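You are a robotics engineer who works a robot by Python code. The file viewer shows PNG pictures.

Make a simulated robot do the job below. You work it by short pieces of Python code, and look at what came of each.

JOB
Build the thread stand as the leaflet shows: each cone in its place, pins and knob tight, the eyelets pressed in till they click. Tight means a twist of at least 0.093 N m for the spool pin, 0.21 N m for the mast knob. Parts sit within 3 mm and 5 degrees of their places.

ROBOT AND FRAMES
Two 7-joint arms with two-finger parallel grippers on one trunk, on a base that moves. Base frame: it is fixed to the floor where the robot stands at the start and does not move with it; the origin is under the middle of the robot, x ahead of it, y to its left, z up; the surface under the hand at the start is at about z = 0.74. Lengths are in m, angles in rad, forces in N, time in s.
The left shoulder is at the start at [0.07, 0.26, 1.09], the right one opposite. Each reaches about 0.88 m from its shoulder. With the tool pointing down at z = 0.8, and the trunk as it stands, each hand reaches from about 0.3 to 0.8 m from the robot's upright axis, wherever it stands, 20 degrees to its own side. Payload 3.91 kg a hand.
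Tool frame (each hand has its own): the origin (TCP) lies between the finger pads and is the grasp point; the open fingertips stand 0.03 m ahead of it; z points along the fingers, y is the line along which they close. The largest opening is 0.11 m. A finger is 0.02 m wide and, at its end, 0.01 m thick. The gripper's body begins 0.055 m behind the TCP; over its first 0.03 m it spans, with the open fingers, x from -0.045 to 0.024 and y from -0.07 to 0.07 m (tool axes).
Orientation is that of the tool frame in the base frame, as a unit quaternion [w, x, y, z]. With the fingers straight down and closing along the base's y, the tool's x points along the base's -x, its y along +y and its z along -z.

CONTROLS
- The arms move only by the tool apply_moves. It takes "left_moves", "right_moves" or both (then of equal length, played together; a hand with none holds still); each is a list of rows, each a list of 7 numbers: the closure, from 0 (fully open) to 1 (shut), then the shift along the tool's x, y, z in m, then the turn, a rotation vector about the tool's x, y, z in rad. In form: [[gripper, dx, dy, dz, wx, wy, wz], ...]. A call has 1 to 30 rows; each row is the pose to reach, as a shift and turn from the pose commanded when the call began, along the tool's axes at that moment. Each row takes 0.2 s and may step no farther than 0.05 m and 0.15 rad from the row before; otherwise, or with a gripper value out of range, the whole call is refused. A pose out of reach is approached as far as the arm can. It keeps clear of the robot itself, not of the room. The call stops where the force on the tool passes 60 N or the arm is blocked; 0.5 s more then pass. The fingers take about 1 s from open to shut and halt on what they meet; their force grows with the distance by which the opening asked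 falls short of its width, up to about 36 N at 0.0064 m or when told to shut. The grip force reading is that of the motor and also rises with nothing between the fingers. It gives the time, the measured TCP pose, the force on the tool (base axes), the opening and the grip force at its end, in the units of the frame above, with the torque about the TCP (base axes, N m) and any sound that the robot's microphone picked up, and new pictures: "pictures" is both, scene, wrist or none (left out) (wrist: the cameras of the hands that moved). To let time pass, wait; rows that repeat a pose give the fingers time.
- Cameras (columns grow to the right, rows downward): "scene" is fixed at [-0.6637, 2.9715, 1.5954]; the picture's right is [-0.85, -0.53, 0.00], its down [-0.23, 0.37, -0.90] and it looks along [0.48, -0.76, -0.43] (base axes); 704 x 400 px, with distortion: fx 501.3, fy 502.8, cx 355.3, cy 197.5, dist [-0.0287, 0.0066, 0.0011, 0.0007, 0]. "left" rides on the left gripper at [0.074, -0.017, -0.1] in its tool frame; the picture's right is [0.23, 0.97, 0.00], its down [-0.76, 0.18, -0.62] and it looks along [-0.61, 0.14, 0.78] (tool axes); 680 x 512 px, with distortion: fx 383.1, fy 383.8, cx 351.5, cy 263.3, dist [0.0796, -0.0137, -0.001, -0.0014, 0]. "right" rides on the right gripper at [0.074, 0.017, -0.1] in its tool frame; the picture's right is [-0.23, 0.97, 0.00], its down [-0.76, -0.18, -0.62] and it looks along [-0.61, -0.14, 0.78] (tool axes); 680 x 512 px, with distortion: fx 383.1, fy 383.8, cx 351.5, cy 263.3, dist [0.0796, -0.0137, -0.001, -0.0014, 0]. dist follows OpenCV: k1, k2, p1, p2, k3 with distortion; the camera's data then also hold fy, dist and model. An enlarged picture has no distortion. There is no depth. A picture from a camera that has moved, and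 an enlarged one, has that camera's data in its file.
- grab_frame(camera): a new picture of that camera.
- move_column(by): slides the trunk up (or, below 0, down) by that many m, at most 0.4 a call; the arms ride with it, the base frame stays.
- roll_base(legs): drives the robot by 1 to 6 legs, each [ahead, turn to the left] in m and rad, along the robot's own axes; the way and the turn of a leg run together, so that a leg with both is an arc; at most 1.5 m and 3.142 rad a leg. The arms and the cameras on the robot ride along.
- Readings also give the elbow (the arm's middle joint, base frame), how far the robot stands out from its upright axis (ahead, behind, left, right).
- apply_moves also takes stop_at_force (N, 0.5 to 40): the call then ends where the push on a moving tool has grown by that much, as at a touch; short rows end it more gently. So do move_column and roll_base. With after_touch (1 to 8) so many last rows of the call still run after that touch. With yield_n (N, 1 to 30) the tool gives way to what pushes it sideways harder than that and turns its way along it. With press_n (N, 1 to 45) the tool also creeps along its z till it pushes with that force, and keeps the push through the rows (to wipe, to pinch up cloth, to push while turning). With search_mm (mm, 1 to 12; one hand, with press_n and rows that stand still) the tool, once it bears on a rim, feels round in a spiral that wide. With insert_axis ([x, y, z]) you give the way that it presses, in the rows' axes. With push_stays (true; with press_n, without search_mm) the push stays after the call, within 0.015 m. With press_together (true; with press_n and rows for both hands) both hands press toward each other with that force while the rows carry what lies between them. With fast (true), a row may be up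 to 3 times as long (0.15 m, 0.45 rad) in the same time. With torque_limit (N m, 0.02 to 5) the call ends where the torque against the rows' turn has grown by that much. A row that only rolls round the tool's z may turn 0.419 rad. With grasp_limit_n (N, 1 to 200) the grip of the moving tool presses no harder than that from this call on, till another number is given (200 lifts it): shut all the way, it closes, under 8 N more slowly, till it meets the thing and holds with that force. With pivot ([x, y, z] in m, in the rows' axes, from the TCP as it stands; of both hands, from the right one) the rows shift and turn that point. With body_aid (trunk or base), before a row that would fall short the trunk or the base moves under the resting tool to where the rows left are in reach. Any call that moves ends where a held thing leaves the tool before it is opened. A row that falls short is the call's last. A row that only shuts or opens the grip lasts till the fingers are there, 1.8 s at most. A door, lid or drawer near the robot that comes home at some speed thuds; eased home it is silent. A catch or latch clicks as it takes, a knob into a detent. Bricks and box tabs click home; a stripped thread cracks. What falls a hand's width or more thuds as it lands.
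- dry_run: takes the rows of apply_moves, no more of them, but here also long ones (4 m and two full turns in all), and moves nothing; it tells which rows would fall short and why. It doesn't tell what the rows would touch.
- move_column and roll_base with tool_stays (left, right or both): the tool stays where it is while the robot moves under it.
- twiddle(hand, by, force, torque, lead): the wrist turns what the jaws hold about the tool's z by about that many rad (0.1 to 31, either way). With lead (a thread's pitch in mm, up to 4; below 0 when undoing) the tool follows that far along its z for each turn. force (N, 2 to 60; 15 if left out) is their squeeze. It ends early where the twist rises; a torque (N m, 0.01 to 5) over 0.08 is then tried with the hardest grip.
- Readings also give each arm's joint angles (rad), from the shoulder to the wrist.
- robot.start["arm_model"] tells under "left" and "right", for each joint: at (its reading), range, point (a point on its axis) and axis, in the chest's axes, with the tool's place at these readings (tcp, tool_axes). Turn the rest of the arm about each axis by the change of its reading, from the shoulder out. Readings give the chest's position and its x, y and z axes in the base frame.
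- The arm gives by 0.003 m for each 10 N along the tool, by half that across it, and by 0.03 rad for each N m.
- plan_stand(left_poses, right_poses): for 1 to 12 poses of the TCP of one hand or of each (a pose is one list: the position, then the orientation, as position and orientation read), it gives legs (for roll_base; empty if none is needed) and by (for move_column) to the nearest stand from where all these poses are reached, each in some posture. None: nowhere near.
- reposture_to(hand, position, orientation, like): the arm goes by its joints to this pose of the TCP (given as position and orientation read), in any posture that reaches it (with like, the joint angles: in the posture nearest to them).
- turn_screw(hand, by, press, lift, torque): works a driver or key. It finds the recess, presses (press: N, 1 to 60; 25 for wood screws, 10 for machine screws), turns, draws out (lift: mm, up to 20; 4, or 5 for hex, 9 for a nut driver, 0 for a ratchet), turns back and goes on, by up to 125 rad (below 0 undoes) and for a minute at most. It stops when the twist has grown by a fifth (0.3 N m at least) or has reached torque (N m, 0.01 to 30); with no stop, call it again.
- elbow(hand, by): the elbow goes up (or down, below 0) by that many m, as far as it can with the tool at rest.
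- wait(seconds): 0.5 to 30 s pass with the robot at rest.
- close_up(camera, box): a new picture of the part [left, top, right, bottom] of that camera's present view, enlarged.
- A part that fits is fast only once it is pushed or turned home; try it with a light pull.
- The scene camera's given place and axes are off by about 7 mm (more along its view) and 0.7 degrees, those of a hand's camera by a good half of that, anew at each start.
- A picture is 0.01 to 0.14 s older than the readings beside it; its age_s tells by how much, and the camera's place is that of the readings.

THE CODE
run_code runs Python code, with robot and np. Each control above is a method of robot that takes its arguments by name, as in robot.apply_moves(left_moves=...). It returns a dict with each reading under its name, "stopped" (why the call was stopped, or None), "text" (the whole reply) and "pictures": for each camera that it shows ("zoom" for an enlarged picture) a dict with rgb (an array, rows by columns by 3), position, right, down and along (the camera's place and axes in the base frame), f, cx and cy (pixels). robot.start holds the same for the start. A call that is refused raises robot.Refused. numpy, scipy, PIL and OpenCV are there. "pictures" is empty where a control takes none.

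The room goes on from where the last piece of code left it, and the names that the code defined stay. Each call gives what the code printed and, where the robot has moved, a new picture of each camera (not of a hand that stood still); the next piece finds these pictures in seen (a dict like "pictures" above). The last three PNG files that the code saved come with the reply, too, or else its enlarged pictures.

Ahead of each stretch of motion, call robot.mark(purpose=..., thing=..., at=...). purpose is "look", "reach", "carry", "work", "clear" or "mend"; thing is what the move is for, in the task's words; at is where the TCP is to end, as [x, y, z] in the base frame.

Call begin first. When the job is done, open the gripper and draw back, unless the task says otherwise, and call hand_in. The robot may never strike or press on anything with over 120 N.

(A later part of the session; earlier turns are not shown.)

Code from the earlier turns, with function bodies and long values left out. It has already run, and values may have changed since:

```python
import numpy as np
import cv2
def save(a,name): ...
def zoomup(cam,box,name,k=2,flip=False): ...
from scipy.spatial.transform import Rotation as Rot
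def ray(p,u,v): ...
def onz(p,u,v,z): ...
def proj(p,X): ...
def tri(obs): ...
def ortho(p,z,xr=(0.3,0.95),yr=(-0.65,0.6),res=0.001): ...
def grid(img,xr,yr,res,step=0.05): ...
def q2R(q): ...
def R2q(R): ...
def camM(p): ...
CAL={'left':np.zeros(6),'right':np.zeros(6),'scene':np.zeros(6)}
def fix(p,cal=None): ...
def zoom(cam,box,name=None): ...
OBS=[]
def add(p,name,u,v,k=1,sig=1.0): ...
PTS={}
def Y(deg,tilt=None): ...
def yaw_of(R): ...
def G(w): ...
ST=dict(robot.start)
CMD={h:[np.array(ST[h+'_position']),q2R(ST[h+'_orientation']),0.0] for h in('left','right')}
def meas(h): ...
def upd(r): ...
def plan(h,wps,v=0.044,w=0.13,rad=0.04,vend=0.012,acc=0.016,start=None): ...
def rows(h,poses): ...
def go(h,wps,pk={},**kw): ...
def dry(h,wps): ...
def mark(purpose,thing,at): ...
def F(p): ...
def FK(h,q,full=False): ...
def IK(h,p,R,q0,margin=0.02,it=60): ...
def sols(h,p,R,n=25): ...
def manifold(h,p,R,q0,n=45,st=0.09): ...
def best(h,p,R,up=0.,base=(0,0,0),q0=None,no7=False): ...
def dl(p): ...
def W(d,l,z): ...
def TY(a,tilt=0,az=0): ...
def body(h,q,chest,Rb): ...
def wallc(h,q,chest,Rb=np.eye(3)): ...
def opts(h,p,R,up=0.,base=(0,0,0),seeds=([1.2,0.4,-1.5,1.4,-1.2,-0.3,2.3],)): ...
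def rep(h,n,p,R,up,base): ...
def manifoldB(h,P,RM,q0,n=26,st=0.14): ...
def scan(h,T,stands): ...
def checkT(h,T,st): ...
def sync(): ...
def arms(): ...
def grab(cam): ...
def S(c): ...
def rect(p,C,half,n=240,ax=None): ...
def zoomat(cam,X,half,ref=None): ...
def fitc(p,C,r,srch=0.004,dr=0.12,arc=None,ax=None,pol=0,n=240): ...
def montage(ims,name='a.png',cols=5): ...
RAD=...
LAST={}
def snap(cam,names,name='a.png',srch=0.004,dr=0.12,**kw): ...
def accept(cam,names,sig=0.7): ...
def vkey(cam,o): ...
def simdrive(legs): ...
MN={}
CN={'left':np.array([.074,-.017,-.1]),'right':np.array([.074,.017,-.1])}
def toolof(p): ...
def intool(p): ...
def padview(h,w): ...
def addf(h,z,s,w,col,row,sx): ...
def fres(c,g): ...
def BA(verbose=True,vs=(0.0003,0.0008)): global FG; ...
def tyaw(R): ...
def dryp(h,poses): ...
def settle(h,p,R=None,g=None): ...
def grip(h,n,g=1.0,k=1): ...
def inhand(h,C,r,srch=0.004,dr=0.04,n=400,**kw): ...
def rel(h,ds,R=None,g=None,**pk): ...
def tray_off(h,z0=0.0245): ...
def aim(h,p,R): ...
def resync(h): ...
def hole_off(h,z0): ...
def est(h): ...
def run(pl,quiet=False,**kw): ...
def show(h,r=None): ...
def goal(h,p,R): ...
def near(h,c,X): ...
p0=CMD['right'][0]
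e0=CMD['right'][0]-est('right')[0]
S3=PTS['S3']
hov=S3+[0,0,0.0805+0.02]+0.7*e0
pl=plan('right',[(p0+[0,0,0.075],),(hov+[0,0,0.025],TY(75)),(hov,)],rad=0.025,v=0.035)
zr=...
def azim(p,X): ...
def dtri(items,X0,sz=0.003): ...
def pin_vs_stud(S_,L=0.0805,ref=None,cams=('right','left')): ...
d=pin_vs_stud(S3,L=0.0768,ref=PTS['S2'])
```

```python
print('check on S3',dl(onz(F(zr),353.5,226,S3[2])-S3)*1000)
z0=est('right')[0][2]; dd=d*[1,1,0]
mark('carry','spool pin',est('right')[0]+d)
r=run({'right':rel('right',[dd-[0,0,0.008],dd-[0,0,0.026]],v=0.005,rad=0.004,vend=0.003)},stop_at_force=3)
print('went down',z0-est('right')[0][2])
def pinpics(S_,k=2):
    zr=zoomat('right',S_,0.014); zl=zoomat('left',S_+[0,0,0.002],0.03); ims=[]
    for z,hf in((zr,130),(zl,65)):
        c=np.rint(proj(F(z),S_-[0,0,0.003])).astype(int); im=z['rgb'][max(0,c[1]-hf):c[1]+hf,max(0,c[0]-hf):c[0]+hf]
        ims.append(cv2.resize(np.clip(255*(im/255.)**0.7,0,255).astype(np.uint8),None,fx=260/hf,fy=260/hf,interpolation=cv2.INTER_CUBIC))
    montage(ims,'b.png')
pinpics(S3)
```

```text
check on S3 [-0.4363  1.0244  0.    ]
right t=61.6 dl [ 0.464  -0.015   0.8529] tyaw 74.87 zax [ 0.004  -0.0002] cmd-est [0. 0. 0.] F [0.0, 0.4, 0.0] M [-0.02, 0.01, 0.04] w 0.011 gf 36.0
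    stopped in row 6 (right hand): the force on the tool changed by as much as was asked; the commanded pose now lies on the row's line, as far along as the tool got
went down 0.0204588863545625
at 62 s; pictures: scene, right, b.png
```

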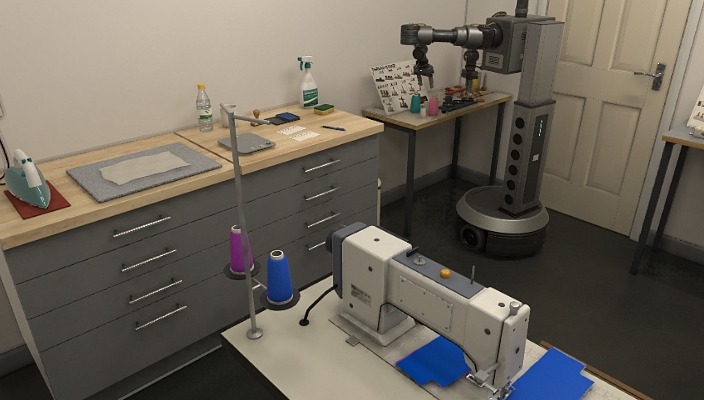

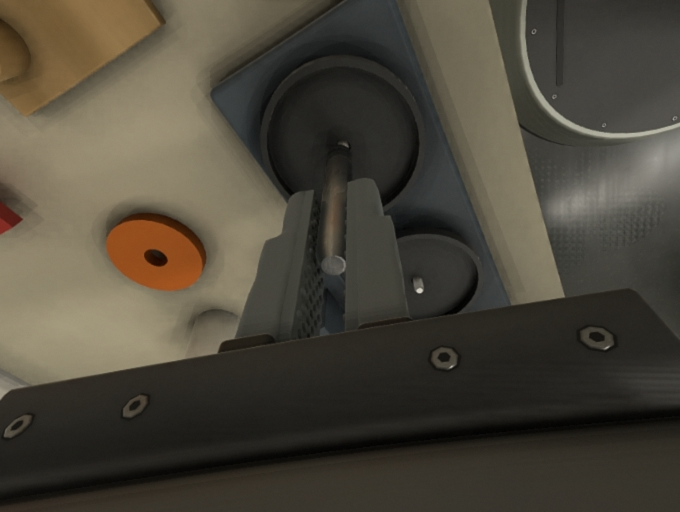

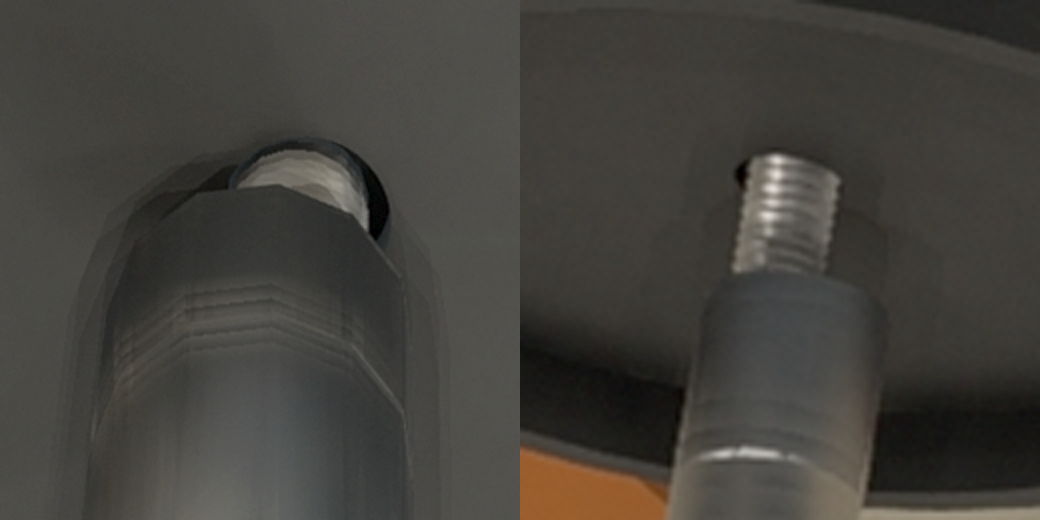

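```python
def pin_end(S_,refR,refL,L=0.078,quiet=False):
    pe,Re=est('right'); B=pe+Re.apply([0.001,0,L]); items=[]; ims=[]
    for cam,Rf in(('right',refR),('left',refL)):
        z=zoomat(cam,B,0.012); a=azim(z,B); cb=fitc(z,B,0.0059,0.003,0.02,arc=(a-70,a+70))
        if cam=='left' and not isinstance(Rf,str): e=Rf
        else:
            X=PTS[Rf]; cs=fitc(zoomat(cam,X,0.007),X,0.002,0.0025,0.04,pol=-1); e=cs['C']-X; ims.append(cs['ov'])
        print(cam,'pin',dl(cb['C']),'r %.2f sh %.2f'%(cb['r']*1e3,cb['share']),'ref err',np.round(dl(e)*1e3,2))
        items.append((cb,e,1.0)); ims.append(cb['ov'])
    X=dtri(items,B); montage(ims,'a.png',4); print('pin end',dl(X),'stud-pin mm',np.round(dl(S_-X)*1e3,2)); return S_-X
d=pin_end(S3,'S2','S2')
dd=d*[1,1,0]; z0=est('right')[0][2]; p0,R0_,g=CMD['right']
r=run({'right':[(p0+dd*0.5,R0_,g),(p0+dd,R0_,g),(p0+dd,R0_,g),(p0+dd,R0_,g)]},press_n=5)
print('went down',z0-est('right')[0][2]); d=pin_end(S3,'S2','S2'); pinpics(S3)
```

```text
right pin [ 0.464  -0.0155  0.7749] r 6.03 sh 0.66 ref err [-0.87  1.37  0.  ]
left pin [ 0.4648 -0.0169  0.7749] r 5.73 sh 0.45 ref err [-0.04 -0.58  0.  ]
pin end [ 0.4649 -0.0168  0.7747] stud-pin mm [-1.66 -0.2   0.08]
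right t=62.9 dl [ 0.4634 -0.0155  0.8489] tyaw 74.88 zax [0.0014 0.0012] cmd-est [0. 0. 0.] F [-0.7, 1.0, -1.6] M [0.03, 0.06, -0.01] w 0.011 gf 36.2
went down 0.004050073867793769
right pin [ 0.4636 -0.0161  0.7709] r 5.92 sh 0.74 ref err [0.66 2.02 0.  ]
left pin [ 0.463  -0.0138  0.7709] r 5.74 sh 0.36 ref err [-0.2  -0.54  0.  ]
pin end [ 0.4634 -0.0175  0.769 ] stud-pin mm [-0.12  0.41  5.77]
at 63 s; pictures: scene, right, a.png, b.png
```

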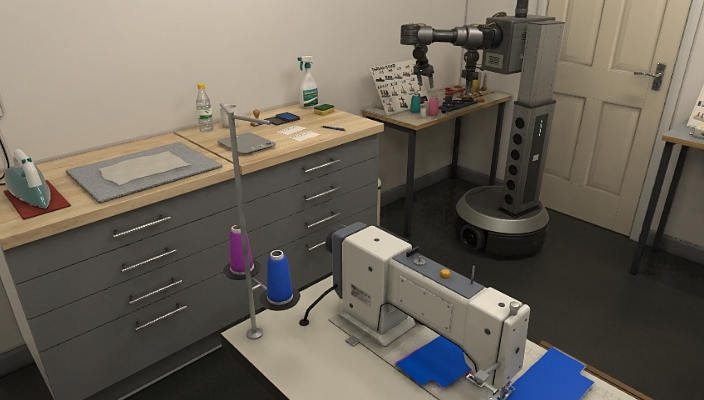

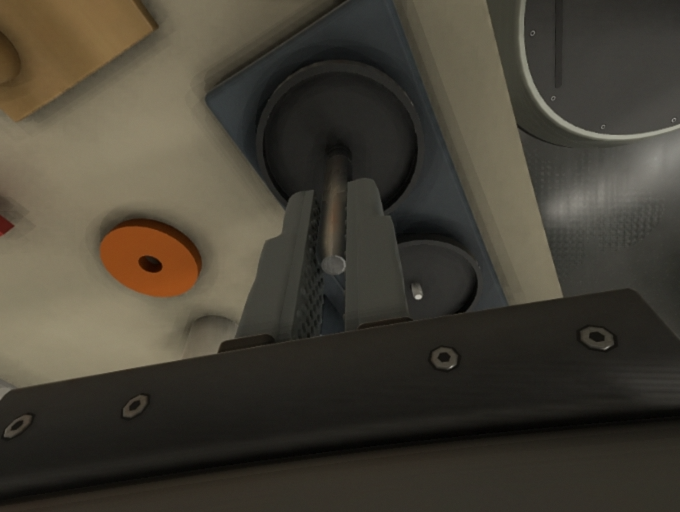

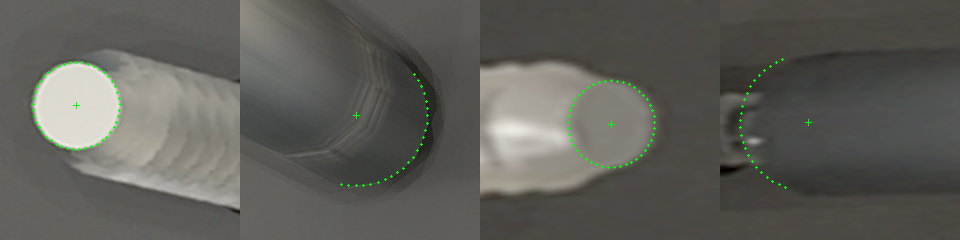

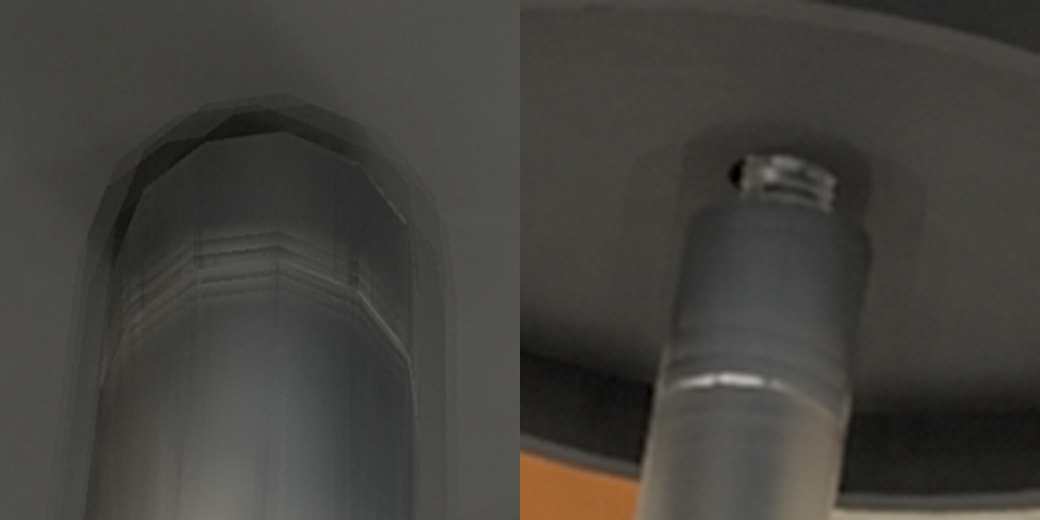

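```python
z0=est('right')[0][2]
mark('work','spool pin',est('right')[0]-[0,0,0.004])
def twid(h,**kw):
    r=upd(robot.twiddle(hand=h,**kw)); pe,Re=est(h); CMD[h]=[pe,Re,G(ST[h+'_gripper_width'])]; show(h,r); return r
r=twid('right',by=6.3,force=15,torque=0.14,lead=1.0); arms()
print('went down',z0-est('right')[0][2]); pinpics(S3)
```

```text
right t=87.0 dl [ 0.4628 -0.0162  0.8463] tyaw 73.84 zax [ 0.0027 -0.0058] cmd-est [0. 0. 0.] F [-0.1, -0.8, 0.5] M [0.0, -0.02, 0.01] w 0.02 gf 0.1
    fingers rolled: 6.301
    strokes: 3
left q [1.747, 1.201, -1.93, 2.246, -1.059, 0.061, 1.19] elbow dl [0.3403 0.7304 1.2457] tcp dl [0.4548 0.4406 0.9509]
right q [1.367, 0.291, -1.689, 1.707, -1.428, -0.222, 1.532] elbow dl [ 0.3841 -0.2308  1.1529] tcp dl [ 0.4632 -0.0156  0.8452]
chest [0.0525, 0.1676, 1.2313] base [0.0519, 0.1701, -0.401] out [0.546, 0.284, 0.676, 0.401]
went down 0.0025637796556226
at 87 s; pictures: scene, right, b.png
```

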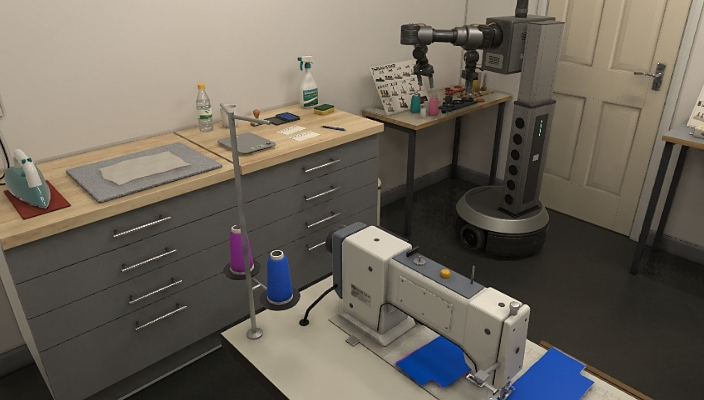

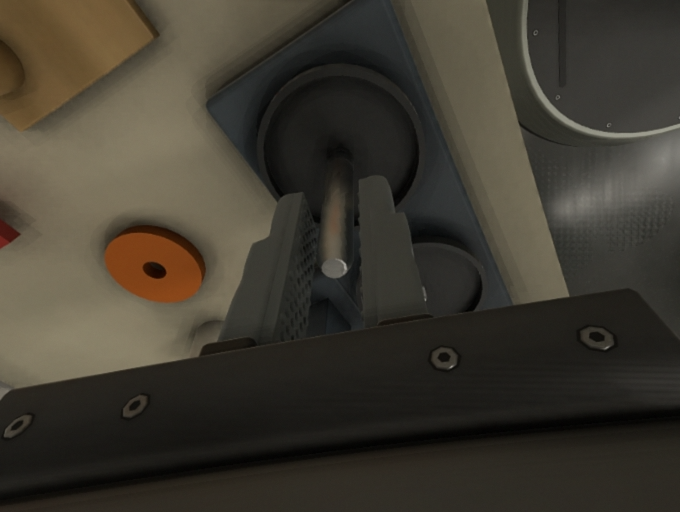

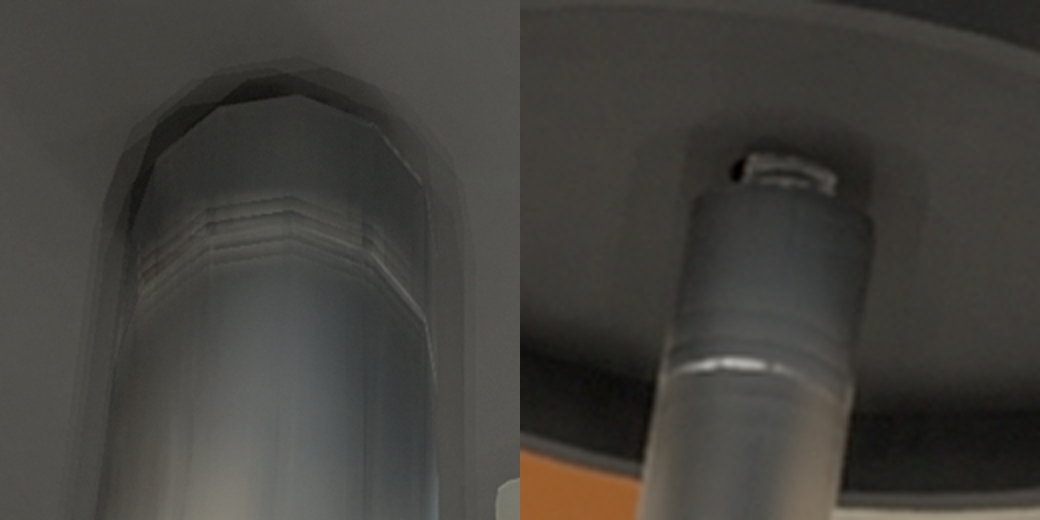

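```python
z0=est('right')[0][2]
r=twid('right',by=31,force=15,torque=0.14,lead=1.0); arms(); print(r['text'])
print('went down',z0-est('right')[0][2]); pinpics(S3)
```

```text
right t=152.1 dl [ 0.4623 -0.0169  0.8429] tyaw 13.36 zax [ 0.0023 -0.0114] cmd-est [0. 0. 0.] F [0.8, 0.5, -0.2] M [-0.03, 0.01, 0.02] w 0.0201 gf 0.1
    fingers rolled: 19.897
    strokes: 7
left q [1.752, 1.201, -1.929, 2.248, -1.063, 0.065, 1.194] elbow dl [0.3394 0.7326 1.2491] tcp dl [0.4547 0.4406 0.951 ]
right q [1.339, 0.29, -1.651, 1.698, -1.463, -0.244, 2.581] elbow dl [ 0.3816 -0.2287  1.1421] tcp dl [ 0.4627 -0.0163  0.8422]
chest [0.0521, 0.1681, 1.2293] base [0.0519, 0.1701, -0.401] out [0.547, 0.284, 0.676, 0.399]
time: 152.1
left_position: [0.5461, 0.3204, 0.951]
left_orientation: [0.105, 0.774, 0.609, -0.137]
left_wrist_force: [-0.9, 0.5, -0.3]
left_mean force: [0.18, 0.03, -0.02]
left_moment: [-0.01, 0.01, 0.02]
left_gripper_width: 0.0702
left_grip_force: 0.0
left_joint angles: [1.752, 1.201, -1.929, 2.248, -1.063, 0.065, 1.194]
left_elbow: [0.5033, 0.6314, 1.2491]
right_position: [0.4457, -0.1254, 0.8422]
right_orientation: [0.0, 0.003, 1.0, -0.005]
right_wrist_force: [0.8, 0.5, -0.2]
right_mean force: [0.06, -0.14, 0.11]
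right_moment: [-0.03, 0.01, 0.02]
right_gripper_width: 0.0201
right_grip_force: 0.1
right_joint angles: [1.339, 0.29, -1.651, 1.698, -1.463, -0.244, 2.581]
right_elbow: [0.3166, -0.3126, 1.1421]
trunk travel left (down, up): [-0.741, 0.199]
robot x, y, heading: [0.0519, 0.1701, -0.401]
stands out: [0.547, 0.284, 0.676, 0.399]
chest position: [0.0521, 0.1681, 1.2293]
chest axes: [[0.92, -0.392, -0.0001], [0.392, 0.92, -0.0002], [0.0002, 0.0001, 1.0]]
fingers rolled: 19.897
strokes: 7
went down 0.0034549434180950467
at 152 s; pictures: scene, right, b.png
```

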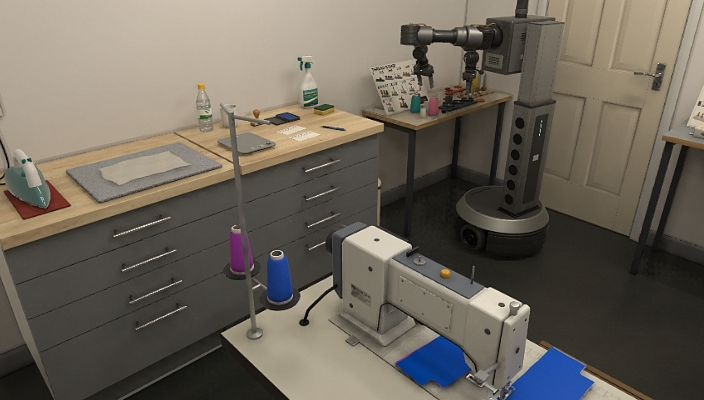

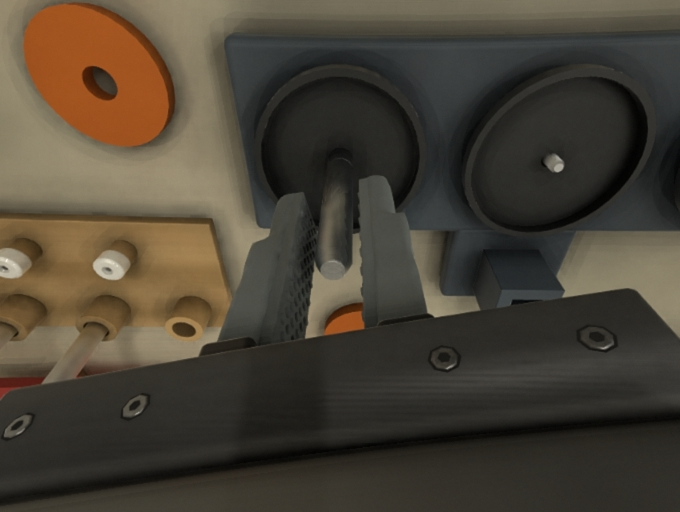

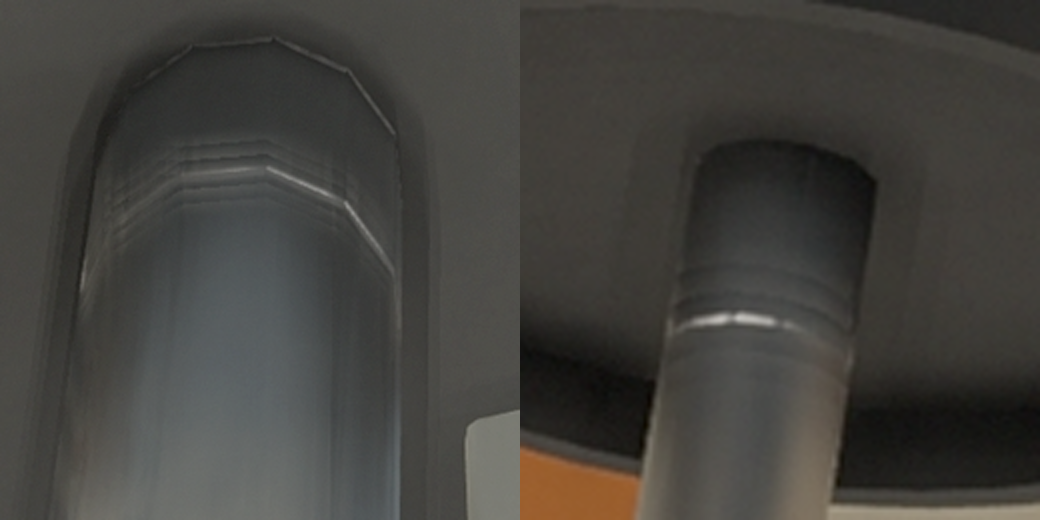

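```python
print({k:v for k,v in r.items() if not k.startswith(('left','right')) and k not in('text','pictures')})
for n in('E1','E2','E3'): RAD[n]=0.0065
X=onz(F(S('right')),99,82,0.7496); PTS['P3']=X; print(dl(X))
snap('right',['S2','P3'],'a.png',srch=0.003,dr=0.05)
```

```text
{'stopped': None, 'time': 152.1, 'trunk travel left (down, up)': [-0.741, 0.199], 'robot x, y, heading': [0.0519, 0.1701, -0.401], 'stands out': [0.547, 0.284, 0.676, 0.399], 'chest position': [0.0521, 0.1681, 1.2293], 'chest axes': [[0.92, -0.392, -0.0001], [0.392, 0.92, -0.0002], [0.0002, 0.0001, 1.0]], 'fingers rolled': 19.897, 'strokes': 7}
[ 0.4351 -0.1279  0.7496]
right S2 dl [0.463  0.0824 0.7748] diff mm [-0.76 -0.65] r 1.99 rms 0.01 share 1.00
right P3 dl [ 0.4356 -0.1277  0.7496] diff mm [0.54 0.16] r 28.97 rms 0.04 share 0.98
at 152 s; pictures: a.png
```

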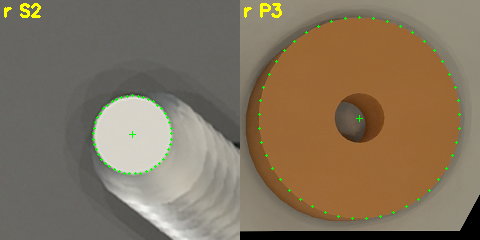

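```python
accept('right',['S2','P3'])
def topview(h,C,half=0.007):
    z=zoomat(h,C,half*1.2); im=rect(F(z),C,half,400); return np.clip(255*(im/255.)**0.7,0,255).astype(np.uint8)
def torque_check(h,lim,n,top,step=0.012,k=14,half=0.007):
    grip(h,n); a=topview(h,top,half); m0=np.array(ST[h+'_moment']); y0=tyaw(est(h)[1]); p0,R0_,g=CMD[h]
    r=run({h:[(p0,R0_*Rot.from_rotvec([0,0,step*(i+1)]),g) for i in range(k)]},torque_limit=lim)
    print('turned deg',y0-tyaw(est(h)[1]),'moment before',m0,'after',ST[h+'_moment']); montage([a,topview(h,top,half)],'a.png')
    return r
top3=PTS['S3']*[1,1,0]+[0,0,0.7657+0.084]
r=torque_check('right',0.14,16,top3)
```

```text
right t=153.1 dl [ 0.4618 -0.0163  0.8429] tyaw 13.29 zax [ 0.0021 -0.0072] cmd-est [ 0.5 -0.6 -0.1] F [-0.9, -0.6, 0.2] M [0.06, 0.0, -0.01] w 0.0119 gf 13.6
right t=156.4 dl [ 0.462  -0.016   0.8425] tyaw 4.23 zax [-0.0004 -0.003 ] cmd-est [ 0.3 -0.8  0.4] F [-1.8, 2.1, 0.2] M [0.02, 0.01, 0.06] w 0.0116 gf 13.8
turned deg 9.058332238806335 moment before [ 0.06  0.   -0.01] after [0.02, 0.01, 0.06]
at 156 s; pictures: scene, right, a.png
```

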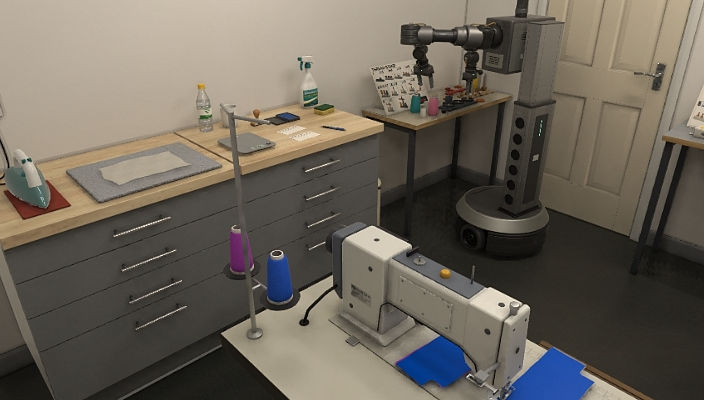

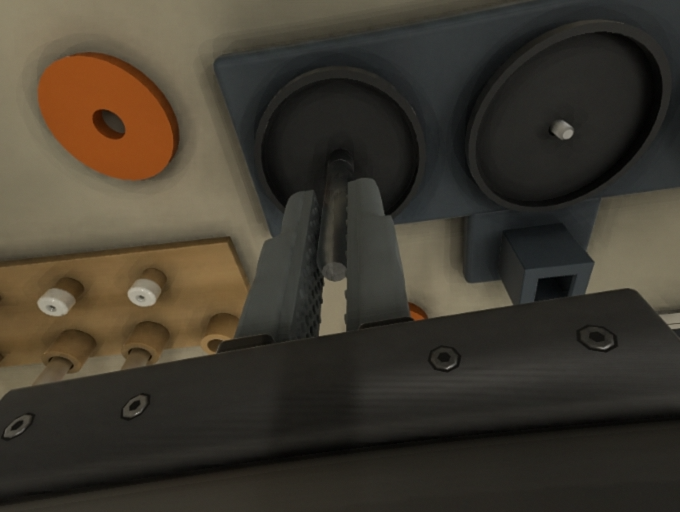

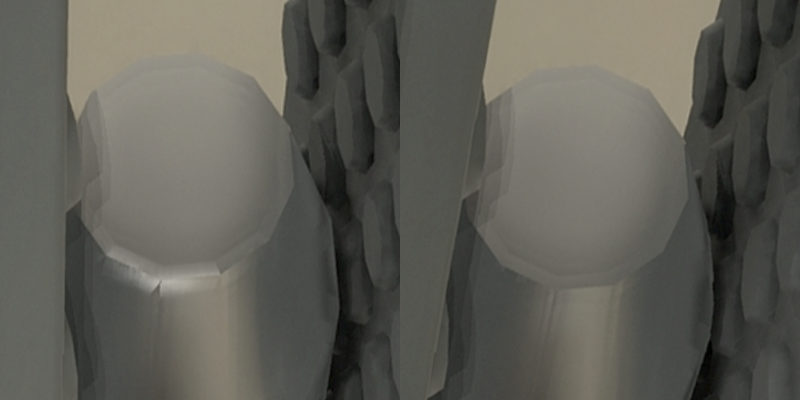

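```python
r=torque_check('right',0.14,200,top3,k=12)
print(r['stopped']); arms()
```

```text
right t=157.1 dl [ 0.4624 -0.0175  0.8428] tyaw 3.80 zax [ 0.0018 -0.0033] cmd-est [-0.1  0.6  0.1] F [-2.2, 2.8, 0.4] M [0.05, -0.03, -0.02] w 0.0115 gf 35.7
right t=161.7 dl [ 0.4615 -0.0165  0.8426] tyaw -4.42 zax [ 0.0022 -0.0042] cmd-est [ 0.8 -0.4  0.3] F [0.6, -0.2, 0.3] M [0.09, -0.24, 0.07] w 0.0115 gf 36.5
turned deg 8.224640423567205 moment before [ 0.05 -0.03 -0.02] after [0.09, -0.24, 0.07]
None
left q [1.747, 1.201, -1.93, 2.246, -1.058, 0.061, 1.19] elbow dl [0.3394 0.7325 1.2476] tcp dl [0.4546 0.4405 0.9511]
right q [1.463, 0.272, -1.864, 1.728, -1.271, -0.157, 2.934] elbow dl [ 0.3909 -0.2277  1.179 ] tcp dl [ 0.4603 -0.0157  0.842 ]
chest [0.052, 0.1672, 1.2311] base [0.0519, 0.1701, -0.401] out [0.538, 0.284, 0.676, 0.399]
at 162 s; pictures: scene, right, a.png
```

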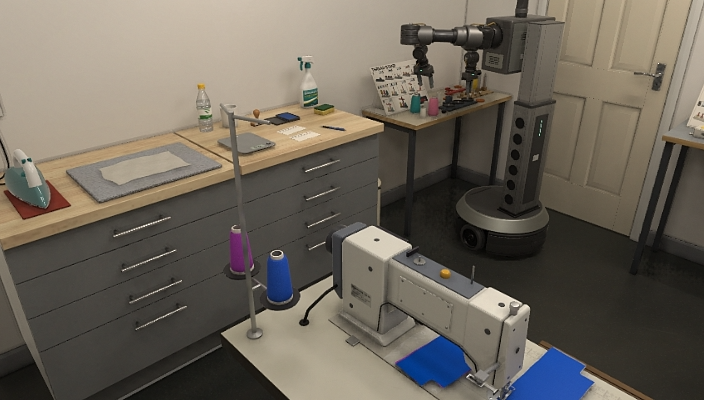

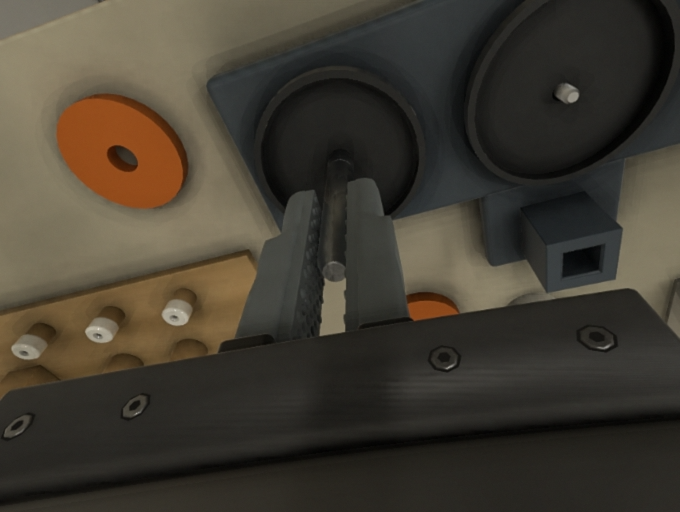

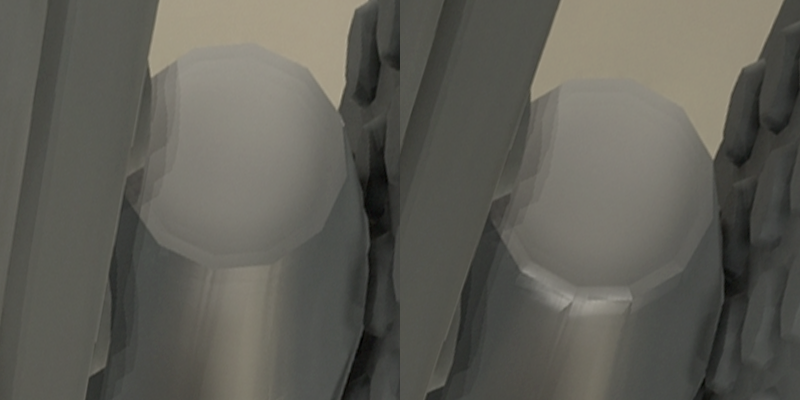

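```python
def roll_rows(h,R1,p1=None,g=None,w=0.4):
    p0,R0_,g0=CMD[h]; rv=(R0_.inv()*R1).as_rotvec(); n=max(1,int(np.ceil(np.linalg.norm(rv)/w))); p1=p0 if p1 is None else p1
    return [(p0+(p1-p0)*(i+1)/n,R0_*Rot.from_rotvec(rv*(i+1)/n),g0 if g is None else g) for i in range(n)]
def upright(h,yaw):
    """commanded orientation that should make the true tool upright at that table yaw"""
    return TY(yaw)*est(h)[1].inv()*CMD[h][1]
p0,R0_,g=CMD['right']
run({'right':[(p0,R0_,G(0.021))]})
RAD['top']=0.0039; PTS['top']=top3; snap('right',['top'],'b.png',srch=0.003,dr=0.05); o,Xt=near('right',LAST['right','top'],top3); print(o,Xt)
run({'right':roll_rows('right',upright('right',70),p0+R0_.apply([o[0],o[1],0])*0.7,w=0.14)})
snap('right',['top'],'b.png',srch=0.003,dr=0.05); o,Xt=near('right',LAST['right','top'],top3); print(o,Xt)
```

```text
right t=162.5 dl [ 0.4624 -0.016   0.8418] tyaw -4.82 zax [ 0.0021 -0.0032] cmd-est [-0.1 -0.9  1. ] F [0.6, 0.4, -0.7] M [0.01, 0.01, 0.03] w 0.0213 gf 0.0
right top dl [ 0.464  -0.0166  0.8497] diff mm [0.74 0.43] r 3.90 rms 0.04 share 0.64
[-0.0011 -0.0004 -0.0078] [-0.001  -0.001  -0.0079]
right t=164.9 dl [ 0.4643 -0.0167  0.8424] tyaw 70.30 zax [0.0076 0.0047] cmd-est [-1.2 -0.5  0.4] F [0.5, -0.6, -0.3] M [0.05, 0.01, -0.01] w 0.0213 gf 0.1
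right top dl [ 0.4634 -0.0154  0.8497] diff mm [0.18 1.63] r 3.94 rms 0.03 share 0.79
[-0.0004  0.0014 -0.0079] [ 0.0006  0.0008 -0.0073]
at 165 s; pictures: scene, right, b.png
```

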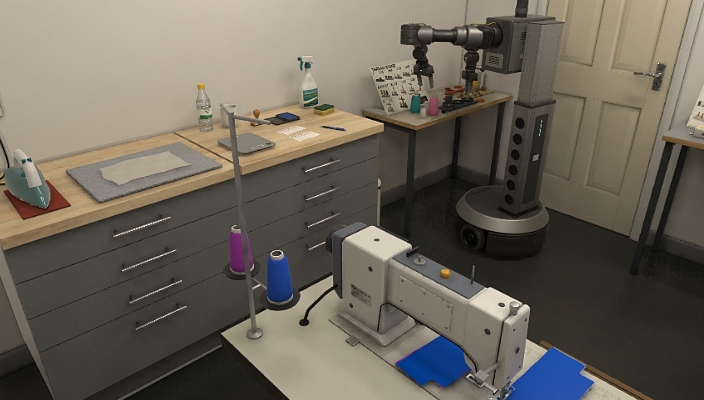

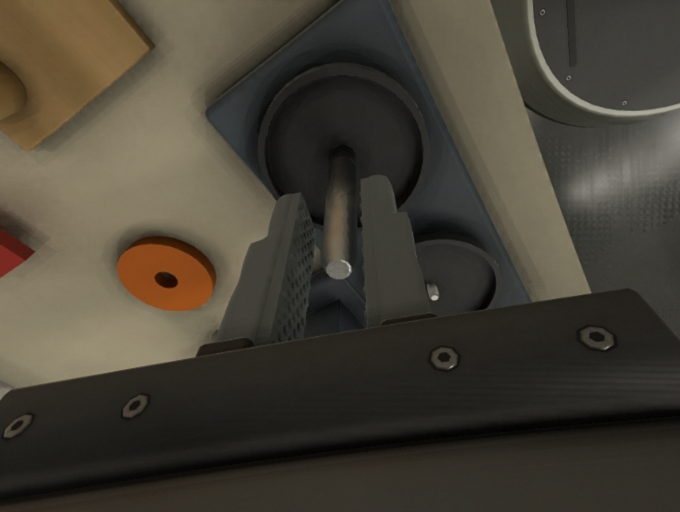

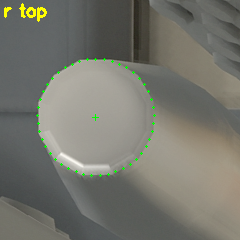

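```python
p0,R0_,g=CMD['right']; Ru=upright('right',70)
run({'right':[(p0+R0_.apply([-0.0002,0.0013,0]),Ru,G(0.018))]},quiet=True)
r=torque_check('right',0.15,200,top3,step=0.04,k=28)
print(r['stopped'])
```

```text
right t=166.2 dl [ 0.463  -0.0169  0.8436] tyaw 69.72 zax [ 0.0015 -0.0017] cmd-est [-1.1  0.3 -0.8] F [1.2, -1.1, 0.1] M [0.07, -0.02, -0.01] w 0.0112 gf 36.4
right t=168.3 dl [ 0.4629 -0.0166  0.8439] tyaw 58.95 zax [ 0.001  -0.0031] cmd-est [0. 0. 0.] F [-0.1, -0.4, 0.5] M [-0.03, -0.05, -0.07] w 0.0115 gf 35.5
    stopped in row 6 (right hand): the torque grew by the amount asked; the commanded pose is now the measured one
turned deg 10.770569875637008 moment before [ 0.07 -0.02 -0.01] after [-0.03, -0.05, -0.07]
stopped in row 6 (right hand): the torque grew by the amount asked; the commanded pose is now the measured one
at 168 s; pictures: scene, right, a.png
```

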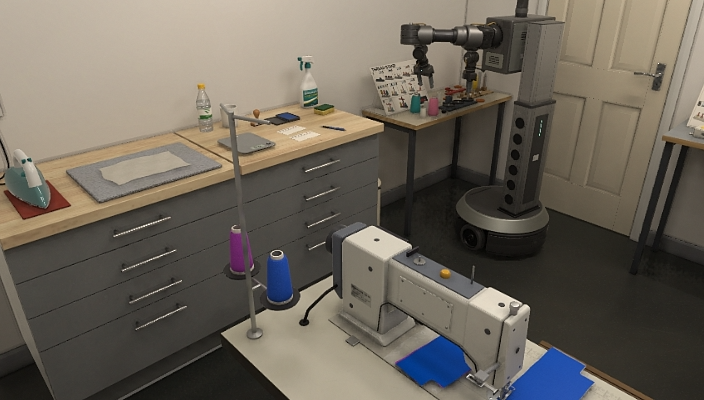

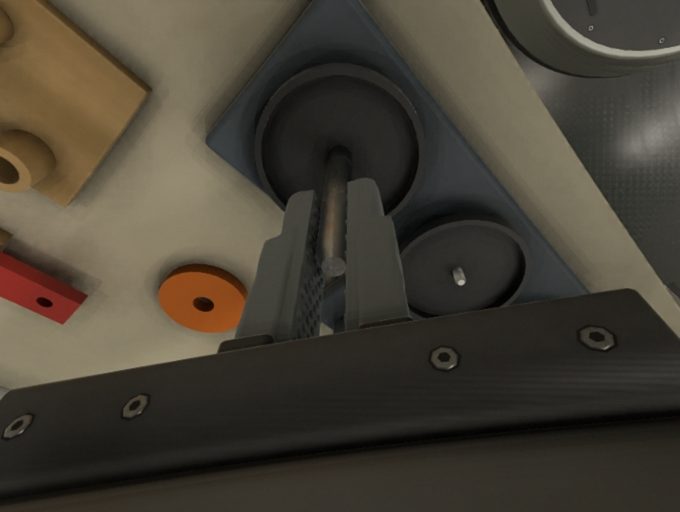

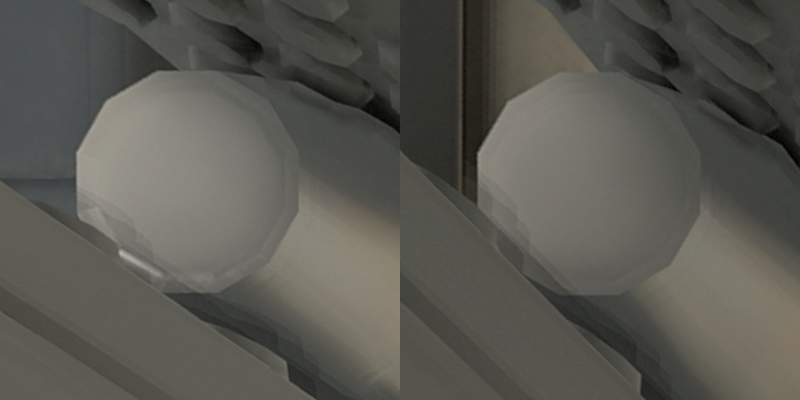

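```python
def reach_pin(n):
    N=PTS[n]; p0,R0_,g=CMD['right']; Ru=upright('right',50); e0=W(-0.0018,0.0003,-0.0015)
    st=(p0,R0_,G(0.026))
    pl=plan('right',[(p0*[1,1,0]+[0,0,0.905],),(N*[1,1,0]+[0,0,0.90]+e0,Ru),(N+[0,0,-0.006]+e0,)],rad=0.03,v=0.04,start=st)
    if not dryp('right',pl): return
    mark('clear','spool pin',p0*[1,1,0]+[0,0,0.905])
    if ST['right_gripper_width']<0.018: run({'right':[st]},quiet=True)
    mark('reach','spool pin',pl[-1][0]); run({'right':pl}); arms()
    snap('right',[n],'a.png',srch=0.004,dr=0.05); o,Xt=near('right',LAST['right',n],N); print(o,Xt); accept('right',[n]); return o
o=reach_pin('N2')
```

```text
right every row is in reach
right t=171.2 dl [ 0.5783 -0.1797  0.8265] tyaw 50.23 zax [-0.0027 -0.0013] cmd-est [ 0.2  2.6 -0.9] F [0.0, -0.2, 0.1] M [0.0, 0.0, 0.02] w 0.0264 gf 0.1
left q [1.737, 1.199, -1.934, 2.241, -1.049, 0.052, 1.183] elbow dl [0.3434 0.7329 1.251 ] tcp dl [0.455  0.4406 0.9509]
right q [1.503, 0.353, -2.058, 1.114, -1.084, 0.157, 1.347] elbow dl [ 0.3802 -0.2545  1.1982] tcp dl [ 0.5796 -0.1807  0.8251]
chest [0.0533, 0.1676, 1.2356] base [0.0519, 0.1701, -0.401] out [0.677, 0.284, 0.676, 0.448]
right N2 dl [ 0.58  -0.176  0.833] diff mm [-0.28  1.36] r 3.94 rms 0.03 share 0.86
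[-0.0034  0.0007 -0.0067] [-0.003  -0.     -0.0066]
at 171 s; pictures: scene, right, a.png
```

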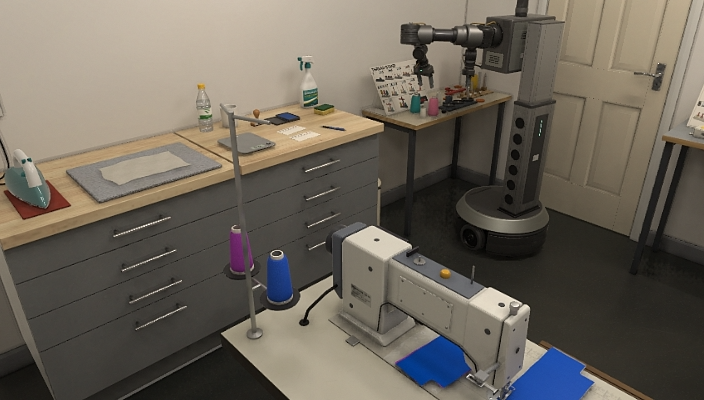

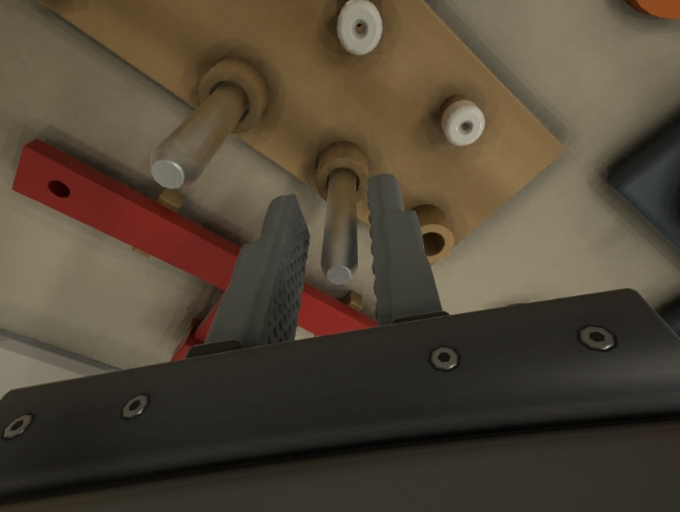

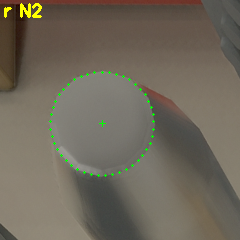

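```python
def centre_pin(n,o):
    p0,R0_,_=CMD['right']; d=R0_.apply([o[0],o[1],0])
    run({'right':[(p0+d,R0_,G(0.022)),(p0+d,R0_,G(0.02))]},quiet=True)
    snap('right',[n],'a.png',srch=0.003,dr=0.05); o,Xt=near('right',LAST['right',n],PTS[n]); print(o,Xt); accept('right',[n]); return o
def carry_pin(s,o,via=[],gap=0.009):
    grip('right',200); p0=CMD['right'][0]; Ru=upright('right',75); L=0.084+o[2]
    hov=PTS[s]+[0,0,L+gap]+W(0.0006,0.0001,0.0004)-Ru.apply([o[0],0,0])
    pl=plan('right',[(p0+[0,0,0.08],)]+via+[(hov+[0,0,0.035],Ru),(hov,)],rad=0.025,v=0.04)
    if dryp('right',pl):
        mark('carry','spool pin',hov); run({'right':pl}); arms()
    return L
o=centre_pin('N2',o)
if np.hypot(o[0],o[1])<0.0012:
    L=carry_pin('S2',o,gap=0.012); print(L)
    d=pin_end(PTS['S2'],'S1','S1',L); pinpics(PTS['S2'])
```

```text
right N2 dl [ 0.5813 -0.1767  0.833 ] diff mm [1.02 0.67] r 3.98 rms 0.03 share 0.74
[ 0.0006 -0.0018 -0.0056] [ 0.001  -0.0016 -0.0052]
at 172 s; pictures: scene, right, a.png
```

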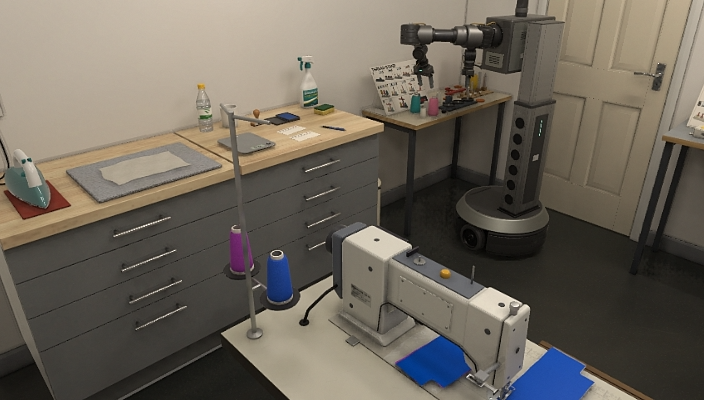

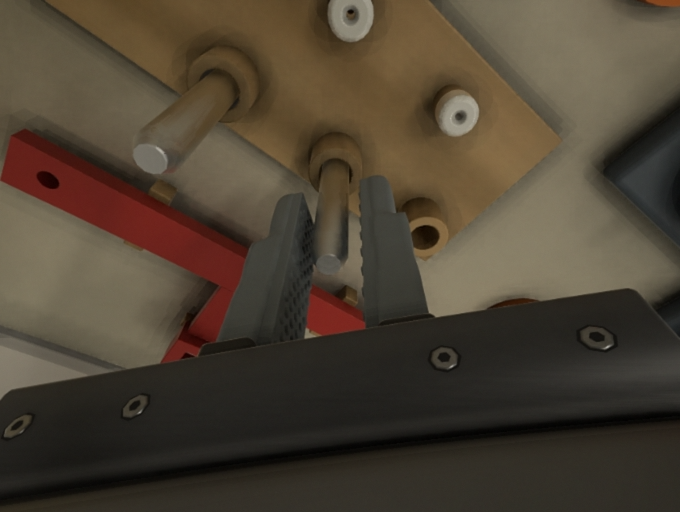

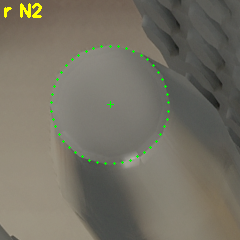

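```python
o=centre_pin('N2',o*[0.5,0.8,0])
if np.hypot(o[0],o[1])<0.0013:
    L=carry_pin('S2',o,gap=0.012); print(L)
    d=pin_end(PTS['S2'],'S1','S1',L); pinpics(PTS['S2'])
```

```text
right N2 dl [ 0.5801 -0.1766  0.833 ] diff mm [-0.16  0.77] r 3.93 rms 0.03 share 0.74
[ 0.0021 -0.0003 -0.0065] [ 0.0025 -0.0011 -0.0064]
at 172 s; pictures: scene, a.png
```

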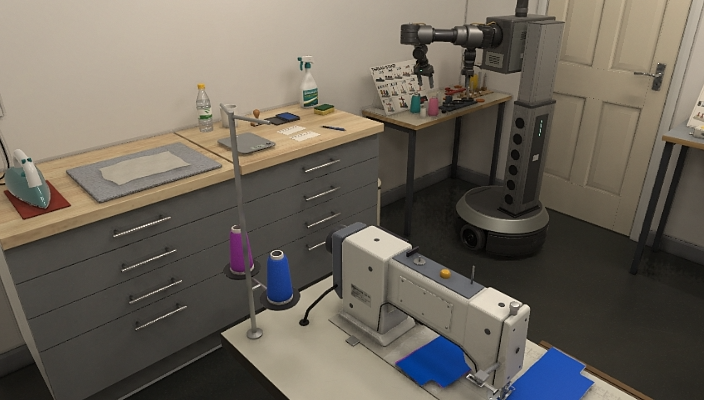

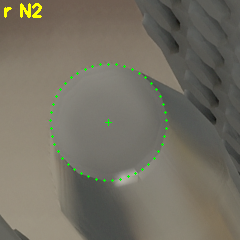

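```python
show('right'); print(dl(CMD['right'][0]),dl(PTS['N2']),dl(meas('right')[0]),dl(toolof(grab('right'))[0]))
for ob in [o_ for o_ in OBS if o_['name']=='N2'][-3:]:
    c=CAL['right']; M=MN['right']; oo=CN['right']+M@c[:3]; dd=M@Rot.from_rotvec(c[3:]).apply(ob['d']); print(oo+dd*(-0.0063-oo[2])/dd[2])
```

```text
right t=172.4 dl [ 0.581  -0.1748  0.8266] tyaw 50.21 zax [-0.0008 -0.0035] cmd-est [ 0.1 -0.4 -1.1] F [0.2, -0.7, -0.2] M [0.0, -0.03, -0.01] w 0.02 gf 0.1
[ 0.5811 -0.1752  0.8255] [ 0.5802 -0.1774  0.833 ] [ 0.5807 -0.1743  0.8265] [ 0.581  -0.1749  0.8266]
[-0.0038  0.0006 -0.0063]
[ 0.0011 -0.0016 -0.0063]
[ 0.0019 -0.0004 -0.0063]
at 172 s; pictures: none, as the robot has not moved
```

```python
o=centre_pin('N2',o*[0.9,0.9,0])
if np.hypot(o[0],o[1])<0.0015:
    L=carry_pin('S2',o,gap=0.012); print(L)
    d=pin_end(PTS['S2'],'S1','S1',L); pinpics(PTS['S2'])
```

```text
right N2 dl [ 0.5806 -0.1773  0.833 ] diff mm [0.33 0.12] r 3.90 rms 0.03 share 0.78
[ 0.0006 -0.0003 -0.0079] [ 0.0008 -0.0003 -0.0078]
right t=173.9 dl [ 0.5806 -0.1768  0.8252] tyaw 50.20 zax [-0.0009 -0.0056] cmd-est [-0.5  0.1  0.4] F [-0.7, -0.3, -0.3] M [-0.02, -0.01, 0.0] w 0.0114 gf 36.2
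right every row is in reach
right t=176.7 dl [0.4623 0.0828 0.8631] tyaw 74.80 zax [-0.008   0.0078] cmd-est [2.2 1.  0.2] F [-0.3, 0.0, -0.2] M [0.0, 0.0, -0.03] w 0.0114 gf 35.9
left q [1.737, 1.199, -1.934, 2.241, -1.049, 0.052, 1.183] elbow dl [0.3434 0.7329 1.251 ] tcp dl [0.4549 0.4408 0.951 ]
right q [1.55, 0.014, -1.946, 1.642, -1.192, -0.038, 1.726] elbow dl [ 0.4171 -0.1295  1.2178] tcp dl [0.4614 0.083  0.8626]
chest [0.0523, 0.167, 1.2346] base [0.052, 0.1701, -0.401] out [0.518, 0.284, 0.676, 0.326]
0.0760527577708603
right pin [0.4616 0.0828 0.787 ] r 5.80 sh 0.72 ref err [ 0.09 -0.27  0.  ]
left pin [0.4614 0.0838 0.787 ] r 6.18 sh 0.79 ref err [-0.01 -0.51  0.  ]
pin end [0.4616 0.0833 0.7865] stud-pin mm [  2.19  -0.24 -11.71]
at 177 s; pictures: scene, right, a.png, b.png
```

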